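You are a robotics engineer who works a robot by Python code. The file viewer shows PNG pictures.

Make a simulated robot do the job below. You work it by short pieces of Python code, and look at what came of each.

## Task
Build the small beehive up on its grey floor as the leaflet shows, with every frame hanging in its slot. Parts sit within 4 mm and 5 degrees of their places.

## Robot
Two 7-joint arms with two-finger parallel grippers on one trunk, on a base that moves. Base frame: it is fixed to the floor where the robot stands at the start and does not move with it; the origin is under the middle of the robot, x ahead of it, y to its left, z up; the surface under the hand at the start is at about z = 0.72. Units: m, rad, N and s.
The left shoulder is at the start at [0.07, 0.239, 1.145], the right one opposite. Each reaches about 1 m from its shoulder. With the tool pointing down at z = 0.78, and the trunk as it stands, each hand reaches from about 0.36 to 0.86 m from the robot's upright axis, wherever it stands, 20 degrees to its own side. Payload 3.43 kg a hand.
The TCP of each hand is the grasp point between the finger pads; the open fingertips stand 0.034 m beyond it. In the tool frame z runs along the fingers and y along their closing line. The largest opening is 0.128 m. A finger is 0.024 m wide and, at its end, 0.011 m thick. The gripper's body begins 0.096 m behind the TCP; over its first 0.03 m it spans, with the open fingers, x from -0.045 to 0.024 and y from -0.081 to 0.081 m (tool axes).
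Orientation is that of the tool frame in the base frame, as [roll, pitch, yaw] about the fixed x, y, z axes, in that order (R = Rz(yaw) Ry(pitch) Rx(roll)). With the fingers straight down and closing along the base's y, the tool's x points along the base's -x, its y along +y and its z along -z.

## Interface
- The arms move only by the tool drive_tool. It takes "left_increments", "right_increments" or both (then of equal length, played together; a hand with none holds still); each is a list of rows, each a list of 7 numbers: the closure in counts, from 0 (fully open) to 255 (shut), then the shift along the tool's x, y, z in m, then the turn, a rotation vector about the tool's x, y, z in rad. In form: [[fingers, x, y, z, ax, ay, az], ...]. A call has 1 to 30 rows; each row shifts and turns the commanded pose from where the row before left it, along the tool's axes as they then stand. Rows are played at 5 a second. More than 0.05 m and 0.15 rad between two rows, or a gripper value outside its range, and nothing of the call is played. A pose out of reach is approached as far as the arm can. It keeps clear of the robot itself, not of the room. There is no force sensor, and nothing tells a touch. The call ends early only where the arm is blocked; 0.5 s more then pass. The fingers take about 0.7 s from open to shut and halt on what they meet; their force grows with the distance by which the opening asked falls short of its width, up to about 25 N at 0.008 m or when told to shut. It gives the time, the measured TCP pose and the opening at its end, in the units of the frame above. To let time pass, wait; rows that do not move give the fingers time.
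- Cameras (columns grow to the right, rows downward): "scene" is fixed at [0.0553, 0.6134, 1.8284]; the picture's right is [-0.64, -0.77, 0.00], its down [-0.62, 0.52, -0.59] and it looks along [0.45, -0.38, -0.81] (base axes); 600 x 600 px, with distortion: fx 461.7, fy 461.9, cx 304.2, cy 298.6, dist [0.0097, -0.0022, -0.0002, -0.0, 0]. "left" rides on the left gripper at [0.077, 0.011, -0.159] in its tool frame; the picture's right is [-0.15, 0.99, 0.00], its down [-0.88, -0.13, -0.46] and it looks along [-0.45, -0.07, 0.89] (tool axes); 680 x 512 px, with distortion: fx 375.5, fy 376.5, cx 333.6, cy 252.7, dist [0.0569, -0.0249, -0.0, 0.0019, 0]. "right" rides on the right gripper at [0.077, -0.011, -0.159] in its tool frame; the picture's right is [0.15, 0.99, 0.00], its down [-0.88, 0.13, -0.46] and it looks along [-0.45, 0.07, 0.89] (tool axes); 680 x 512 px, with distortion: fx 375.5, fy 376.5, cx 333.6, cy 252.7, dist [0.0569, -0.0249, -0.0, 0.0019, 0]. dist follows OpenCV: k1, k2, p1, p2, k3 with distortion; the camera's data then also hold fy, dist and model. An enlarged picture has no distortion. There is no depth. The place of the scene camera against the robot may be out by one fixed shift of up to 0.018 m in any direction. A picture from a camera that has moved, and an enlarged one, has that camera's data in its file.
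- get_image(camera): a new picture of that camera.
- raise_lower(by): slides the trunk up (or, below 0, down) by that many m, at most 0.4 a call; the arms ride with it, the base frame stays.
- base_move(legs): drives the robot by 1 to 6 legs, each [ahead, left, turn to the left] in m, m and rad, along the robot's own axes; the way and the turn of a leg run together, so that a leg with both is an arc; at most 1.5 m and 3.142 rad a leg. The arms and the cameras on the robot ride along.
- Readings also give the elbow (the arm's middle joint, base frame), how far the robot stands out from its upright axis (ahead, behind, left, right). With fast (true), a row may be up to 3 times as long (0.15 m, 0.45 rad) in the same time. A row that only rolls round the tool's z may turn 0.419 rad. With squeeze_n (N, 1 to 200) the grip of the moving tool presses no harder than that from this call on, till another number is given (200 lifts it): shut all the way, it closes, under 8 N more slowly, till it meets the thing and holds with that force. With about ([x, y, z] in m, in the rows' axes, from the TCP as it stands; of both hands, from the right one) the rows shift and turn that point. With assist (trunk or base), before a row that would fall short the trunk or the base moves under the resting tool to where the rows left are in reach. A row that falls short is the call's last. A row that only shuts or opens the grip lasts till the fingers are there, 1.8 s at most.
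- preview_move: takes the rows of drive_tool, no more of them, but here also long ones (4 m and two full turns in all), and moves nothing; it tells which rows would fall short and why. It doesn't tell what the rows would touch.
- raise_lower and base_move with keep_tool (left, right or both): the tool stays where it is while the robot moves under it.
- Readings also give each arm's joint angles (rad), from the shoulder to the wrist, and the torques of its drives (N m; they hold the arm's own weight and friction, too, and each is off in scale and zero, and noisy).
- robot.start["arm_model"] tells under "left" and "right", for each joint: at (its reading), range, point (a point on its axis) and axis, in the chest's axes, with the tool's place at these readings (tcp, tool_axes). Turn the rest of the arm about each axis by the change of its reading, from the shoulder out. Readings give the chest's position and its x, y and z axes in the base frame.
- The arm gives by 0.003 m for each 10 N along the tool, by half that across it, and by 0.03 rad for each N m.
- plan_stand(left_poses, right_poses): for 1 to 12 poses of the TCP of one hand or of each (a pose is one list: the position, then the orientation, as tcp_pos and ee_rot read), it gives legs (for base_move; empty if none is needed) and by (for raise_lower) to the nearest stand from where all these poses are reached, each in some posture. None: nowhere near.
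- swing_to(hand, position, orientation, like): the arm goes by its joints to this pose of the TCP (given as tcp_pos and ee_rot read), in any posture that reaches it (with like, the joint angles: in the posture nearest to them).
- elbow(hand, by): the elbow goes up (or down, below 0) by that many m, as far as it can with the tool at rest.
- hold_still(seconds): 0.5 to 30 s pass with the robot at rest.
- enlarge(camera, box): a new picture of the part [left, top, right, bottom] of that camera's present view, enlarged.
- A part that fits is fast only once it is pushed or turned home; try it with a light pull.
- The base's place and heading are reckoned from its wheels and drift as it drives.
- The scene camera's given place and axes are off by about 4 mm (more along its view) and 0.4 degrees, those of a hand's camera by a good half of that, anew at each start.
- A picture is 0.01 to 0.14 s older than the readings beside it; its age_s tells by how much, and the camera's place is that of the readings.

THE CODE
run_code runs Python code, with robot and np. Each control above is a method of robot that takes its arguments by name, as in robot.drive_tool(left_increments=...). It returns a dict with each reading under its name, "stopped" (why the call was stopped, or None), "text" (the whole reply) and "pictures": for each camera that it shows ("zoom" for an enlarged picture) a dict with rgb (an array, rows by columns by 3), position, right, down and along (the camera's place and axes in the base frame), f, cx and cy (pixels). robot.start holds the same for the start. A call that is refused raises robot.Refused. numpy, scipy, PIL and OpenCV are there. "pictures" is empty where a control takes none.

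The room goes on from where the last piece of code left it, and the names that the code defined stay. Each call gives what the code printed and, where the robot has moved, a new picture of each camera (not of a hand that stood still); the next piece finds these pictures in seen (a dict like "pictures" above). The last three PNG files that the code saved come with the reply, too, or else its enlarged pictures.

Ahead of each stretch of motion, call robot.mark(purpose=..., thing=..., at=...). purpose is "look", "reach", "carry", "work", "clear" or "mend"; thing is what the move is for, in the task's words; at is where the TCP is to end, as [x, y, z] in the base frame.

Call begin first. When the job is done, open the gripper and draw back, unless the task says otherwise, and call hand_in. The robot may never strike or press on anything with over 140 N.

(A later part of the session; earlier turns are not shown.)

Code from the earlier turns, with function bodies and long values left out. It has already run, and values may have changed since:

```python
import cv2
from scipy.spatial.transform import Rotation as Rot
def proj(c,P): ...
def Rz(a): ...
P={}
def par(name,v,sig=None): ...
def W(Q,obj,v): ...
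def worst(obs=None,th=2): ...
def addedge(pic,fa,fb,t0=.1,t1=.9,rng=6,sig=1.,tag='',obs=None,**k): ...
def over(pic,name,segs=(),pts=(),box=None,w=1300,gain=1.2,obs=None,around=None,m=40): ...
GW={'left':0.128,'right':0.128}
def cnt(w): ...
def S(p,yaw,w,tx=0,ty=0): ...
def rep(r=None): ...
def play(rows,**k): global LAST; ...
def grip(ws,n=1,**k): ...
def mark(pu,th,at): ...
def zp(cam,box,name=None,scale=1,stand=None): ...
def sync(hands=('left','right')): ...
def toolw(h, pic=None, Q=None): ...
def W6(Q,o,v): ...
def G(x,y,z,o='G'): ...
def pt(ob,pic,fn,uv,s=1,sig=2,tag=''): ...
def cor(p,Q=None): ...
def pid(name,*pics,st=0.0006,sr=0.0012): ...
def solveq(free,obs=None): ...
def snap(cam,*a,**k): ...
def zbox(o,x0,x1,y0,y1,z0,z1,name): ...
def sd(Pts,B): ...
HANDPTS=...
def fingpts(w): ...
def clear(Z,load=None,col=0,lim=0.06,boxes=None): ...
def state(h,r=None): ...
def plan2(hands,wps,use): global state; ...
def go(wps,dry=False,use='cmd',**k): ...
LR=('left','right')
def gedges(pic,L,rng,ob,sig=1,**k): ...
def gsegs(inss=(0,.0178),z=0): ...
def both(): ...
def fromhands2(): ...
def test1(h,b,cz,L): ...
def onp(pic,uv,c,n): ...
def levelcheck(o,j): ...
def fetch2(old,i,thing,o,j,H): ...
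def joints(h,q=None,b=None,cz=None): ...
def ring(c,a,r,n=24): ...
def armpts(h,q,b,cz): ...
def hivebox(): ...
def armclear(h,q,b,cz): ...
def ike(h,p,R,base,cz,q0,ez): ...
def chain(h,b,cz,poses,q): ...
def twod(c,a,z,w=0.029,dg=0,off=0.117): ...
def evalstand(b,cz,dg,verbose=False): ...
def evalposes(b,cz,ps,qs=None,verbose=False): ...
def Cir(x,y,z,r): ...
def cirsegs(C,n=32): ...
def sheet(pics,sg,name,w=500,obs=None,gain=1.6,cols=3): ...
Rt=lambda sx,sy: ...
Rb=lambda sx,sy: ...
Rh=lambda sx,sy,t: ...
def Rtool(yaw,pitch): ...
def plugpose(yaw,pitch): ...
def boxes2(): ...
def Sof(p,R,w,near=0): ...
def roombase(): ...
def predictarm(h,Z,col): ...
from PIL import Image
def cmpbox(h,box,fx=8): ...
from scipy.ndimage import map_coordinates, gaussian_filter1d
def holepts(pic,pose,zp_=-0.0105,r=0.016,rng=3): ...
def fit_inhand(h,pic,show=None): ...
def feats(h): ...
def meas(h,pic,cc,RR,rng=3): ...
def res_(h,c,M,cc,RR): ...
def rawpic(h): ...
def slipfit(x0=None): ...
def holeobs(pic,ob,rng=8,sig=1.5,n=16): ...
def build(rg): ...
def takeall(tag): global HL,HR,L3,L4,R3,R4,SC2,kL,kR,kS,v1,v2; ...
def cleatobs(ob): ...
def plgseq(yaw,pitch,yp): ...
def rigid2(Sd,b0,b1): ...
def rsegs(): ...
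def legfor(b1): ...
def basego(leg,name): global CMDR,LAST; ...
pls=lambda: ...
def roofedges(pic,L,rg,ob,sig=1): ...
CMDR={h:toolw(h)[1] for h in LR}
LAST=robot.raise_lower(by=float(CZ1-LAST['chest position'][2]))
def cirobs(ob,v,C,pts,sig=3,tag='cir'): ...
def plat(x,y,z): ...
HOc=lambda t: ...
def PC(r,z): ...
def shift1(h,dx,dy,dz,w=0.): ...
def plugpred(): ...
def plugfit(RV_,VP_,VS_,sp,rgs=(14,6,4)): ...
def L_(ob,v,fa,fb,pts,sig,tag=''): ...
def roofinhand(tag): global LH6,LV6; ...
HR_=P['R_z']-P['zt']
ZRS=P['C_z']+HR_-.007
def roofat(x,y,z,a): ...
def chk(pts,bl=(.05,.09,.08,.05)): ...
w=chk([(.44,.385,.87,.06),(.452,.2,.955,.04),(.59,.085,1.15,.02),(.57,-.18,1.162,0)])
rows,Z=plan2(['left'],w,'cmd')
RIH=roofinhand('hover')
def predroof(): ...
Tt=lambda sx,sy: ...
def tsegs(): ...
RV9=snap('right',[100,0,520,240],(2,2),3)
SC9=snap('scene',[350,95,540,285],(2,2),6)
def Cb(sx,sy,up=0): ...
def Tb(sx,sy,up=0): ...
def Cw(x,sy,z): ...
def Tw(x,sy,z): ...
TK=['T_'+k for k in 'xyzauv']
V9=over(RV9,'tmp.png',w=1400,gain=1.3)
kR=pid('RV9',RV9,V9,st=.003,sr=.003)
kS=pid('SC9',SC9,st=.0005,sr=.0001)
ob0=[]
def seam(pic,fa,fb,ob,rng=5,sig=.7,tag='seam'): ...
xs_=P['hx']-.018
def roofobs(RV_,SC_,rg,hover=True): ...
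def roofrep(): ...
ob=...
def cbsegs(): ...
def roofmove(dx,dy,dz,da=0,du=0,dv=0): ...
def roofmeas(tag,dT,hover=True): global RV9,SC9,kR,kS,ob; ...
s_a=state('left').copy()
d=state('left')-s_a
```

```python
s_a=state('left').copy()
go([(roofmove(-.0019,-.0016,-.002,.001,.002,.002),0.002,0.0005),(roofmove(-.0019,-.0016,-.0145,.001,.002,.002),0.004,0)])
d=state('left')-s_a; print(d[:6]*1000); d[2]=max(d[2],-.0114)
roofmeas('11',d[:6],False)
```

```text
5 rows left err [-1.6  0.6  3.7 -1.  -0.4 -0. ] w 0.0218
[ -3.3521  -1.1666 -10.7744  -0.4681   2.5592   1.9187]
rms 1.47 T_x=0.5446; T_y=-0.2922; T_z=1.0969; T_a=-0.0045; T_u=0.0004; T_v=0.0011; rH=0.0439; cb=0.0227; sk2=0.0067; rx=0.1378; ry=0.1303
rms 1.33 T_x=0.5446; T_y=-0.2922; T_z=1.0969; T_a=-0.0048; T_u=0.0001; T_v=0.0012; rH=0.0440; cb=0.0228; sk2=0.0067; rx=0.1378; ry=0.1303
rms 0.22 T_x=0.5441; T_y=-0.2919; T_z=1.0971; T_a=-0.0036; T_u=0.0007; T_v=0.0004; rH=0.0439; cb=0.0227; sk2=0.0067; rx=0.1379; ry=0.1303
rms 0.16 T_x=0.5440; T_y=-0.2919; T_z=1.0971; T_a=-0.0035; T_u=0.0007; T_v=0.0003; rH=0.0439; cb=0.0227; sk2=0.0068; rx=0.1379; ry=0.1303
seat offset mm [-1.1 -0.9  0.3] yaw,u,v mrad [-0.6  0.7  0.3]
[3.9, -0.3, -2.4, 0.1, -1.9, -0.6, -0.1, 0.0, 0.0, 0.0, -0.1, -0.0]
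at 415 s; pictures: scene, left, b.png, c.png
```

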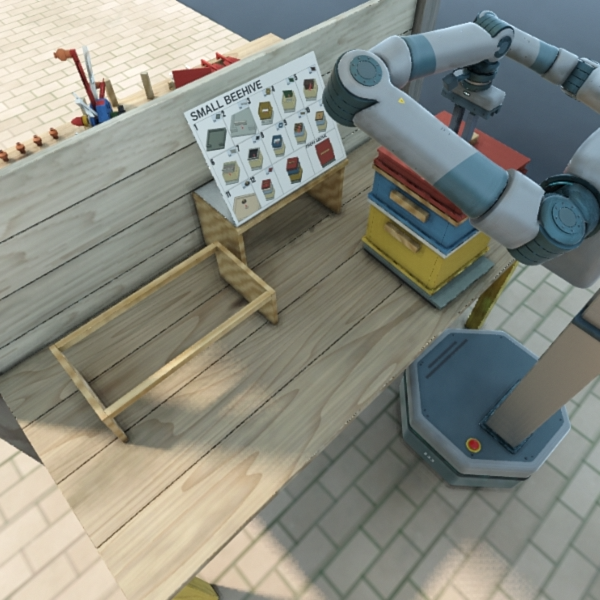

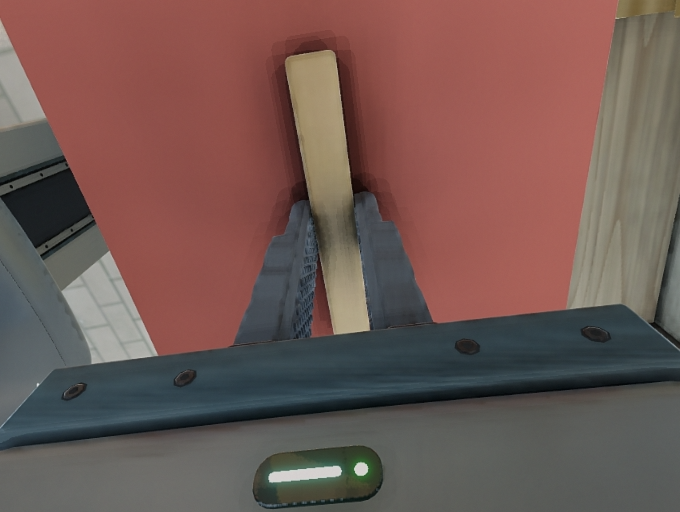

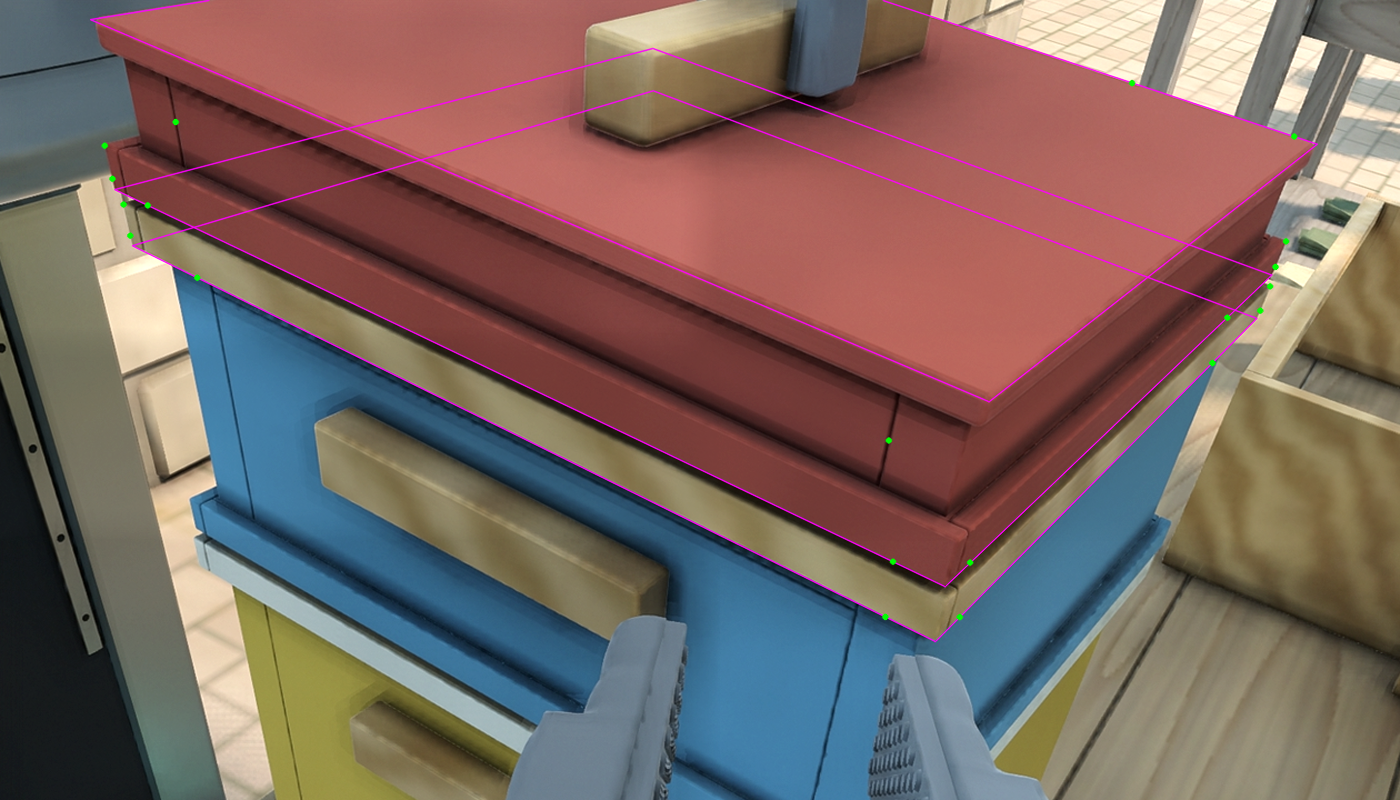

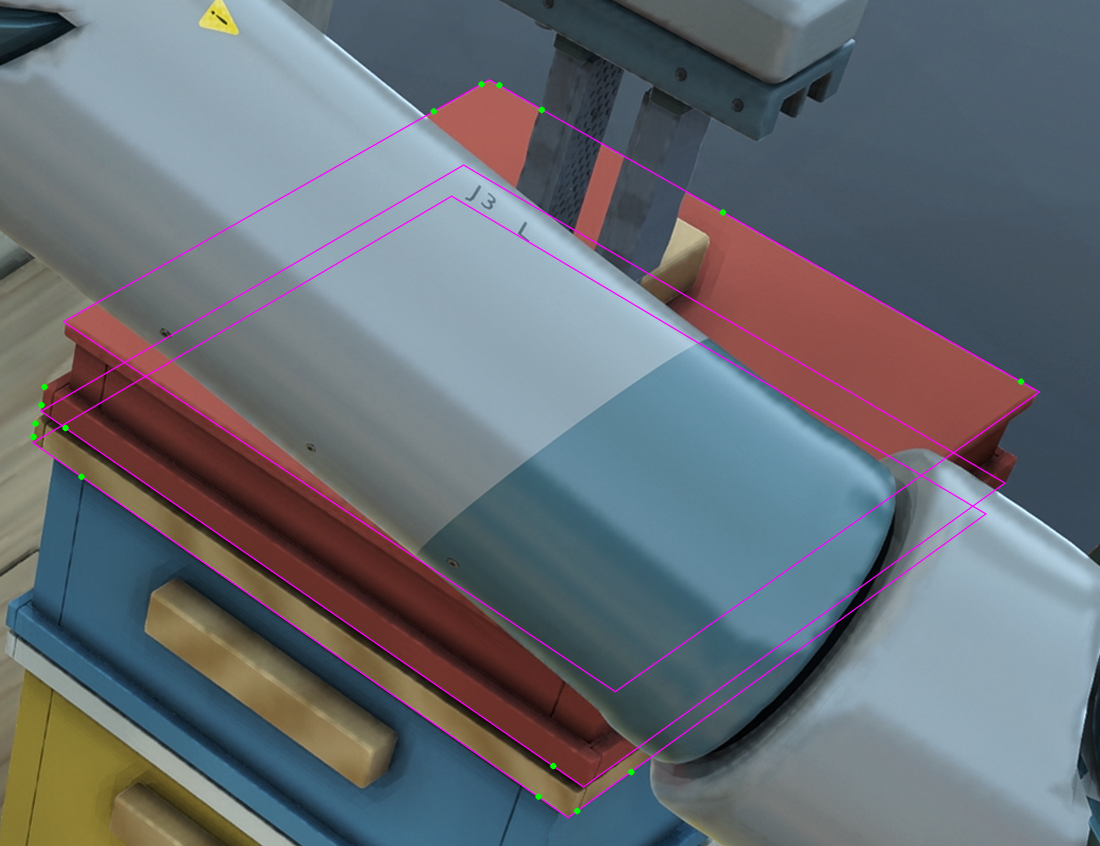

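```python
mark('clear','roof',[0.57,0.04,1.16])
play({'left':[[cnt(.045),0,0,-.002,0,0,0]]}); grip({'left':.045}); sync(('left',)); assert LAST['left_grip_width']>.04
yl=state('left')[3]
w=[(shift1('left',0,.005,.05,.06),0.025,0.03),({'left':S([.57,.04,1.17],yl,.08)},0.045,0)]
rows,Z=go(w,dry=True); HIVETOP=1.122; clear(Z[3:],None,0,.12); print(predictarm('left',Z,0))
assert 'every row is in reach' in robot.preview_move(left_increments=rows['left'])['text']
go(w); rep()
roofmeas('12',np.zeros(6),False)
SCF=snap('scene',[0,0,600,600],(2,2),2); over(SCF,'a.png',w=1200,gain=1.05);
```

```text
{'left': 0.0449}
11 rows; every row is in reach
8 rows; clearance: fingers-hive 24@3
({'hive': 120, 'leaflet': 359, 'shelf': 423, 'wall': 409}, array([0.37, 0.28, 1.28]), np.float64(0.0), array([ 1.98,  1.2 , -1.45,  2.12,  1.98, -1.91, -0.61]))
11 rows left err [ 0.1  1.7 -1.1 -1.6  3.1 -4.1] w 0.0801
left [ 0.5701  0.0417  1.1689 -1.5808  0.0031 -0.0041] w 0.0801 q [ 1.96  1.22 -1.42  2.14  1.98 -1.92 -0.59] el [0.37 0.29 1.28]
right [ 0.7062 -0.5446  1.094  -1.0532  1.0781  0.612 ] w 0.0321 q [ 1.11  0.83 -0.89  1.51 -0.67  1.64 -1.29] el [ 0.53 -0.87  1.08]
t 419.2 base [0.1544, -0.3441, 0.033] chest [0.1607, -0.3451, 1.206] stopped None
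no edge scene sCbF
no edge scene sCvert
rms 0.35 T_x=0.5440; T_y=-0.2920; T_z=1.0971; T_a=-0.0031; T_u=0.0001; T_v=0.0001; rH=0.0439; cb=0.0227; sk2=0.0066; rx=0.1380; ry=0.1303
no edge scene sCbF
rms 0.53 T_x=0.5442; T_y=-0.2919; T_z=1.0972; T_a=-0.0035; T_u=0.0002; T_v=0.0001; rH=0.0440; cb=0.0228; sk2=0.0065; rx=0.1380; ry=0.1303
no edge scene sCbF
rms 0.51 T_x=0.5442; T_y=-0.2919; T_z=1.0971; T_a=-0.0035; T_u=0.0002; T_v=0.0000; rH=0.0440; cb=0.0228; sk2=0.0066; rx=0.1380; ry=0.1303
no edge scene sCbF
rms 0.53 T_x=0.5442; T_y=-0.2919; T_z=1.0972; T_a=-0.0035; T_u=0.0002; T_v=0.0001; rH=0.0440; cb=0.0228; sk2=0.0066; rx=0.1380; ry=0.1303
scene sCvert [0.1 2.8]
seat offset mm [-0.9 -0.9  0.3] yaw,u,v mrad [-0.6  0.2  0.1]
[2.6, -1.0, -1.3, -0.1, 0.2, 0.7, 0.4, 0.0, 0.2, -0.0, 0.1, 0.0]
at 419 s; pictures: scene, left, b.png, c.png, a.png
```

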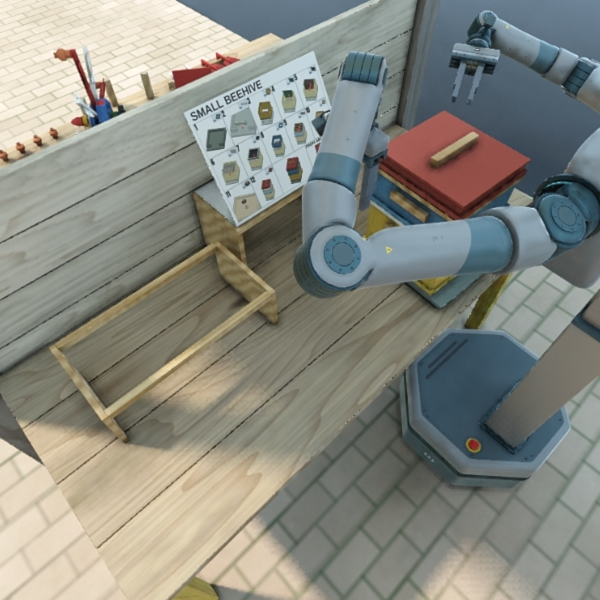

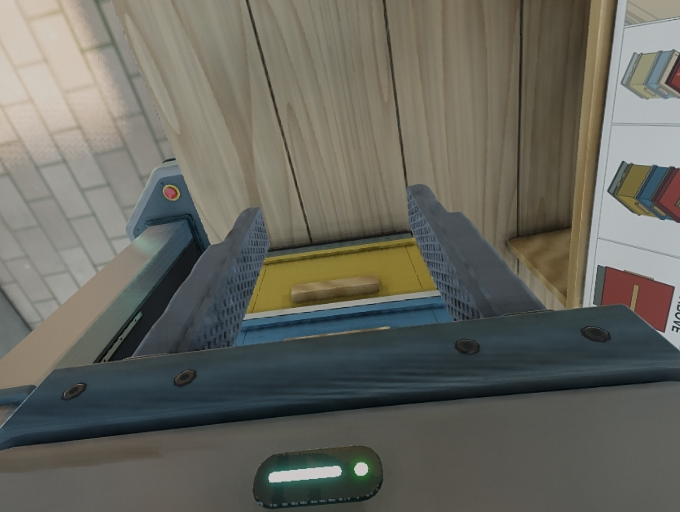

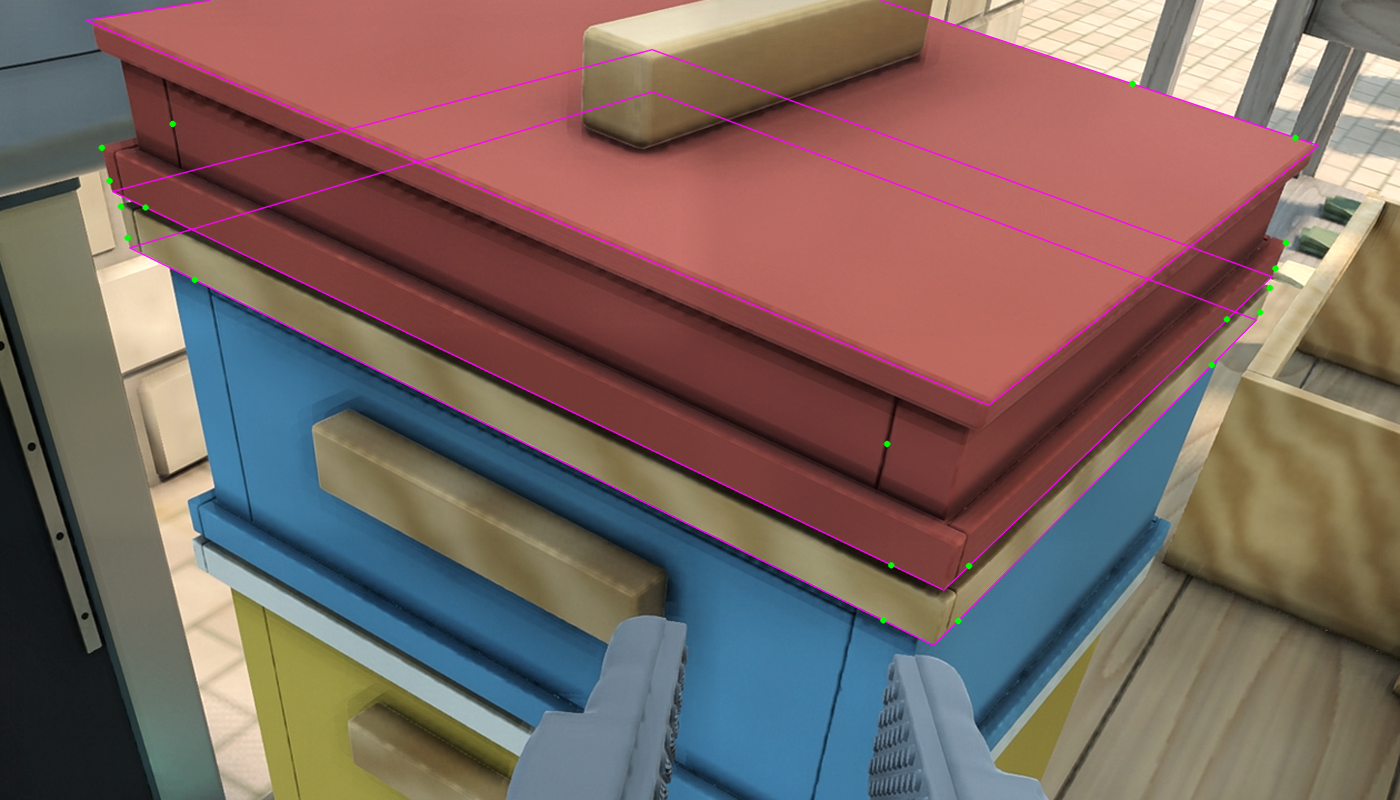

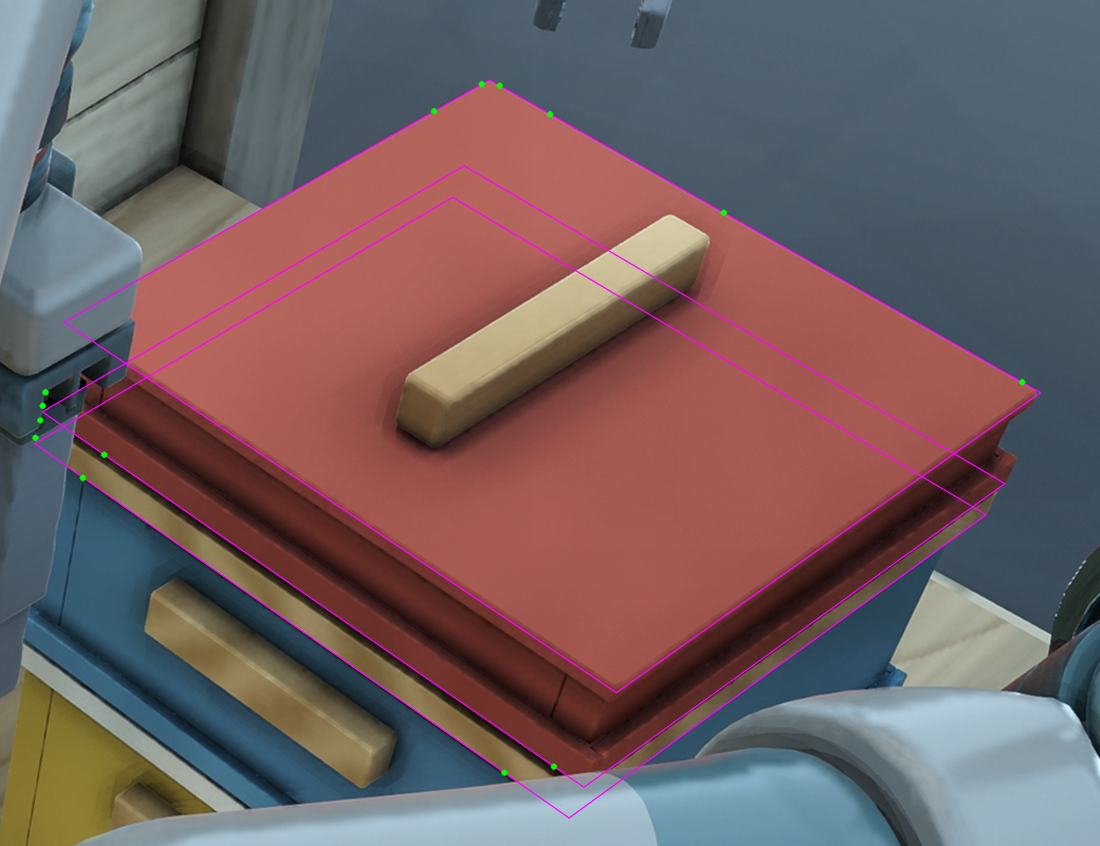

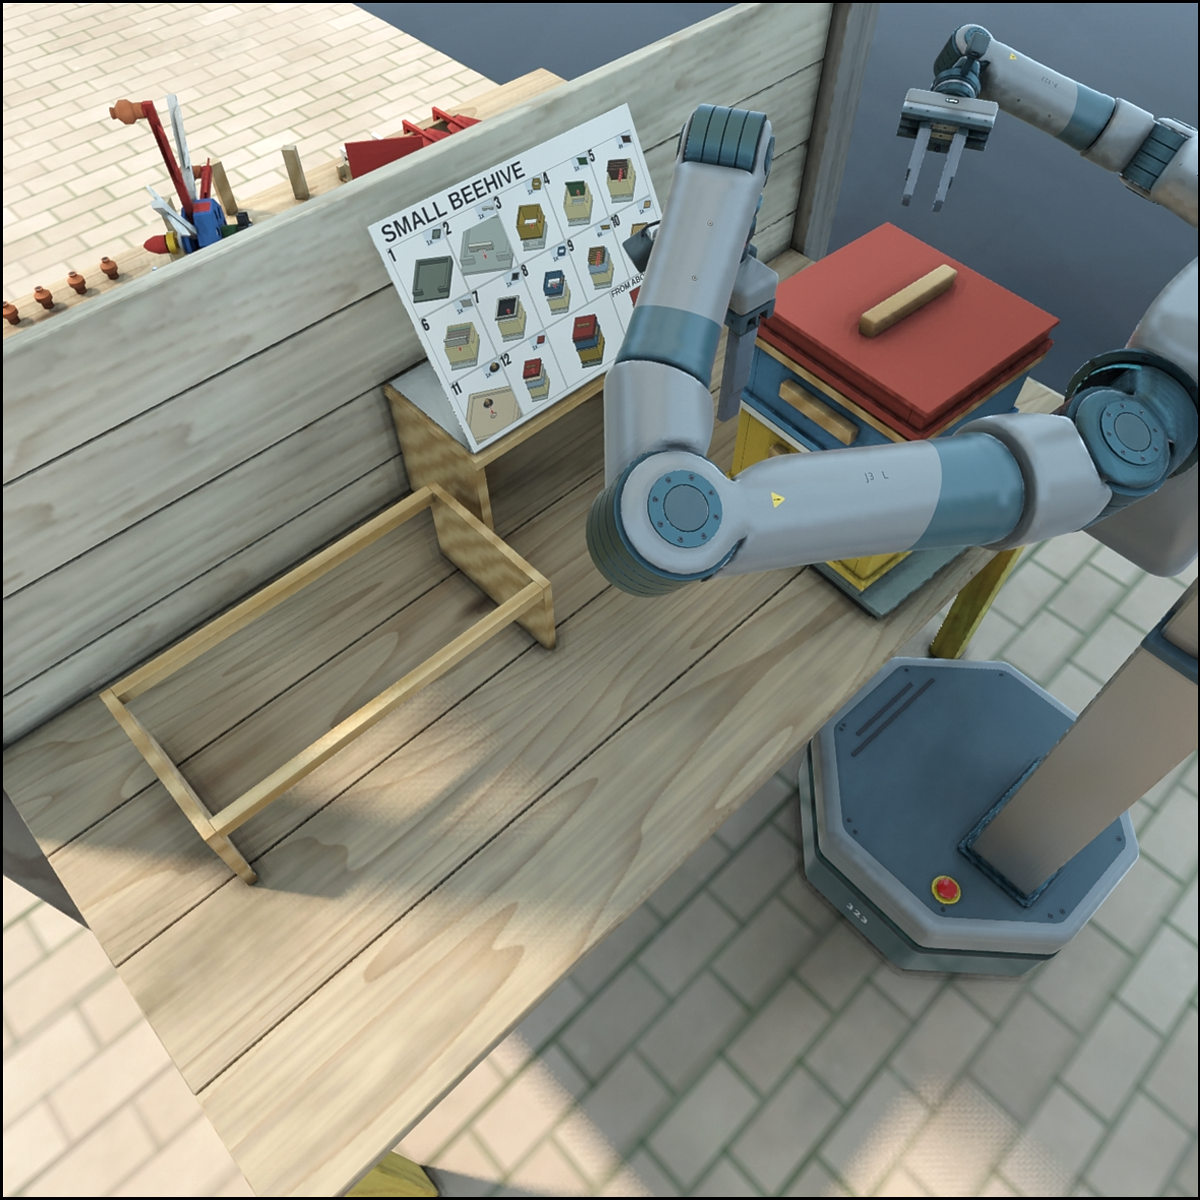

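```python
a=robot.start['pictures']['scene']['rgb']; b=robot.get_image(camera='scene')['pictures']['scene']['rgb']
box=(30,30,370,460); c=lambda im:cv2.resize(im[box[1]:box[3],box[0]:box[2]],None,fx=2,fy=2,interpolation=cv2.INTER_CUBIC)
Image.fromarray(np.concatenate([c(a),c(b)],1)).save('a.png')
z1=zp('right',[555,60,680,235]); z2=zp('left',[585,140,680,330])
h=max(z1['rgb'].shape[0],z2['rgb'].shape[0]); pad=lambda im:np.pad(im,((0,h-im.shape[0]),(0,0),(0,0)))
Image.fromarray((np.concatenate([pad(z1['rgb']),pad(z2['rgb'])],1)*1.3).clip(0,255).astype(np.uint8)).save('b.png')
for o in 'ZXUCT': print(o,np.round([(P[o+'_x']-P['F_x'])*1000,(P[o+'_y']-P['F_y'])*1000,np.degrees(P[o+'_a']-P['F_a'])],1))
hb=zbox('U',-.141,.141,-.143,.143,.7,1.122,'hive')
for h in LR: p,R=toolw(h); print(h,'clear of hive',round(float(sd(np.r_[HANDPTS,fingpts(GW[h])]@R.T+p,hb).min()),3),LAST[h+'_grip_width'])
```

```text
Z [ 1.5 -1.5  0. ]
X [ 1.8 -1.5  0. ]
U [ 2.1 -0.3 -0.1]
C [2.2 0.4 0. ]
T [ 1.3 -0.5 -0. ]
left clear of hive 0.179 0.0801
right clear of hive 0.07 0.0321
at 419 s; pictures: a.png, b.png
```

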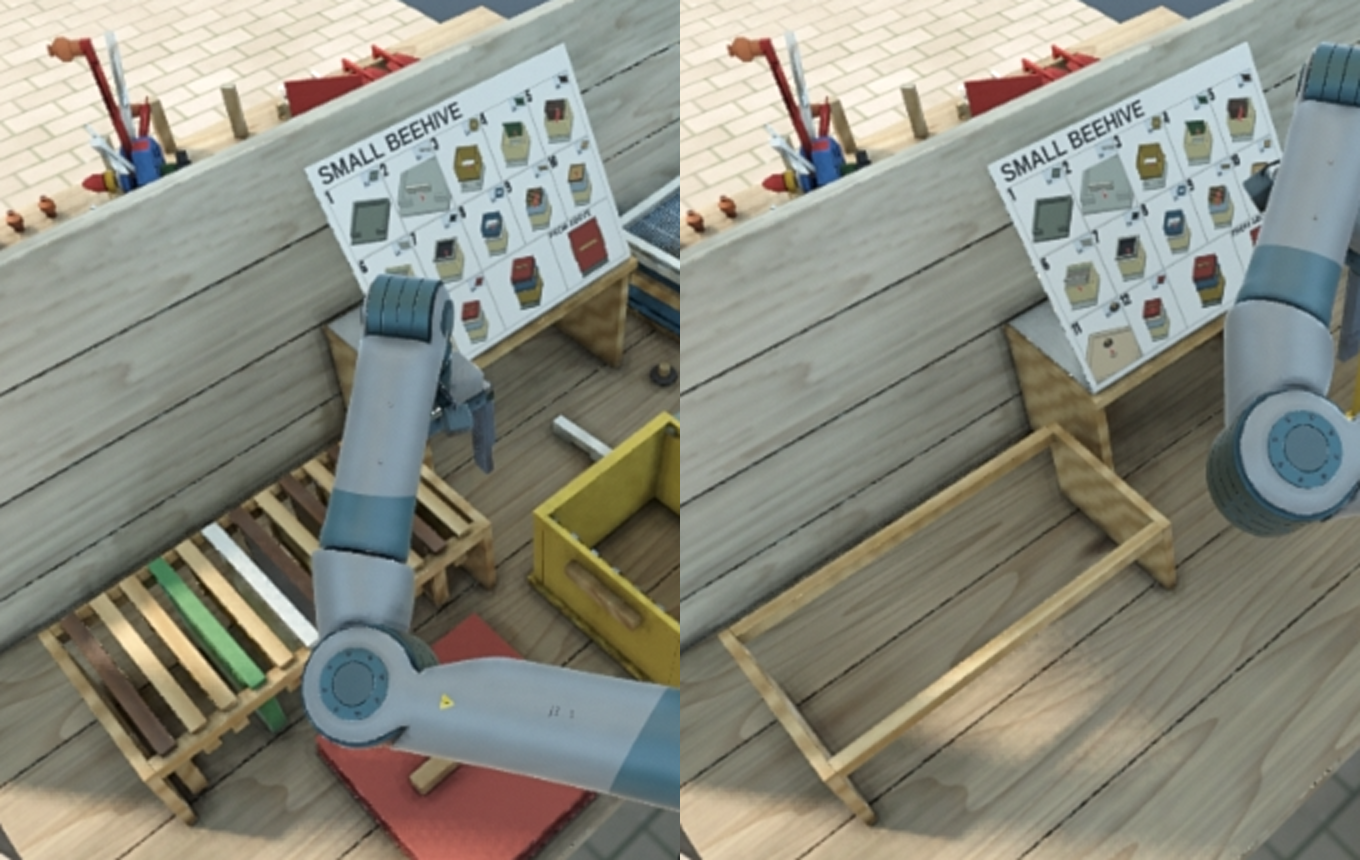

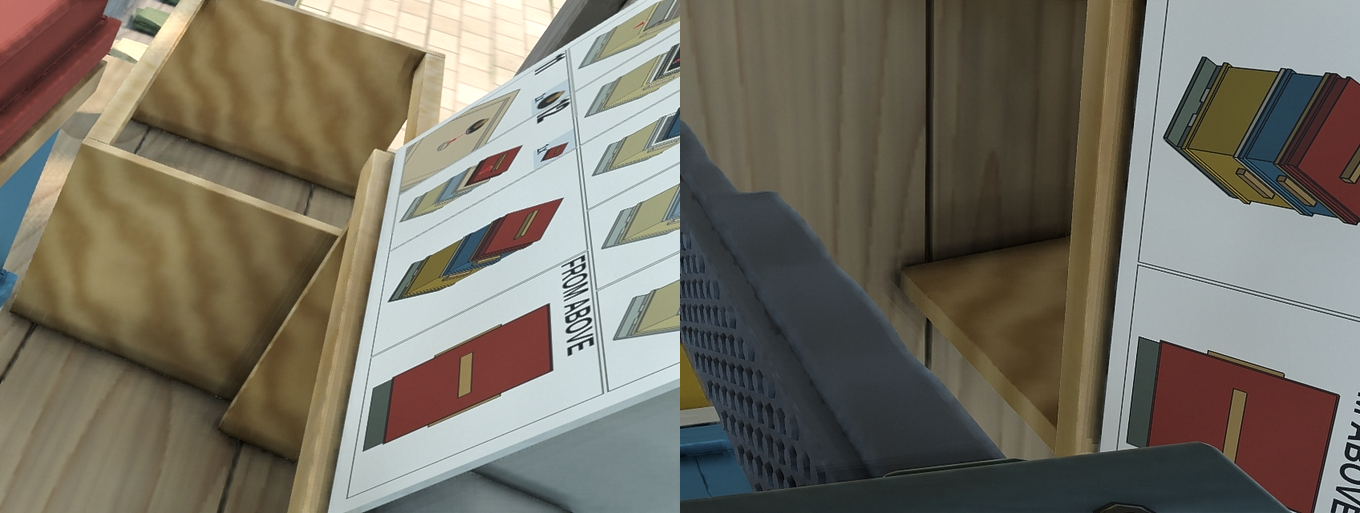

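```python
Rc=toolw('right')[1]; T=shift1('right',*(-Rc[:,2]*.08),w=.08)
rows,Z=go([(T,0.035,0)],dry=True); print(predictarm('right',Z,0))
assert 'every row is in reach' in robot.preview_move(right_increments=rows['right'])['text']
mark('clear','roof',T['right']); go([(T,0.035,0)])
for h in LR: p,R=toolw(h); print(h,'clear of hive',round(float(sd(np.r_[HANDPTS,fingpts(GW[h])]@R.T+p,hb).min()),3),LAST[h+'_grip_width'])
```

```text
4 rows; every row is in reach
({'hive': 192, 'leaflet': 496, 'shelf': 519, 'wall': 187}, array([ 0.53, -0.87,  1.11]), np.float64(0.0), array([ 1.2 ,  0.8 , -0.89,  1.22, -0.66,  1.87, -1.36]))
4 rows right err [ 2.1 -0.8  2.3 -3.5  3.6 -2. ] w 0.0804
left clear of hive 0.179 0.0801
right clear of hive 0.147 0.0804
at 421 s; pictures: scene, right
```

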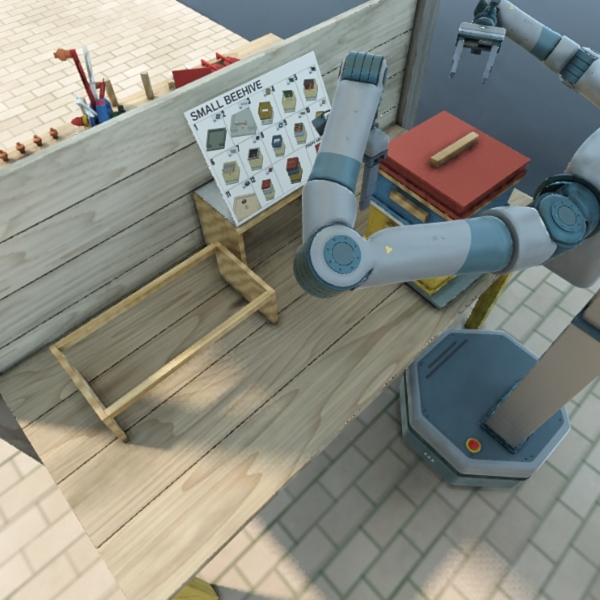

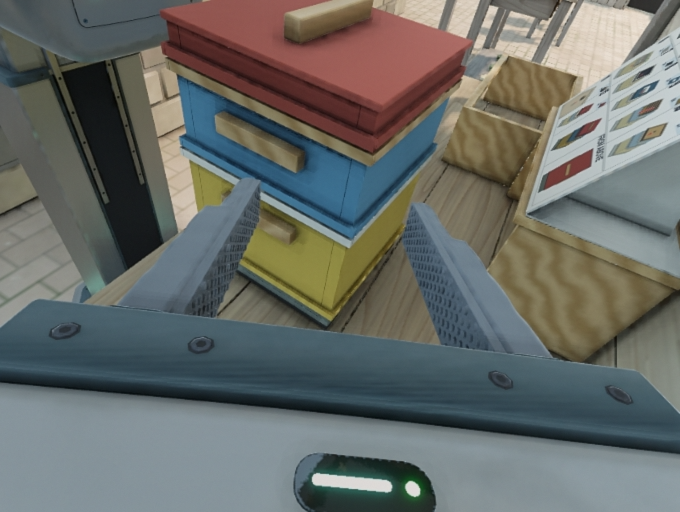

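Request:
hand_in()

```text
Handed in.
```

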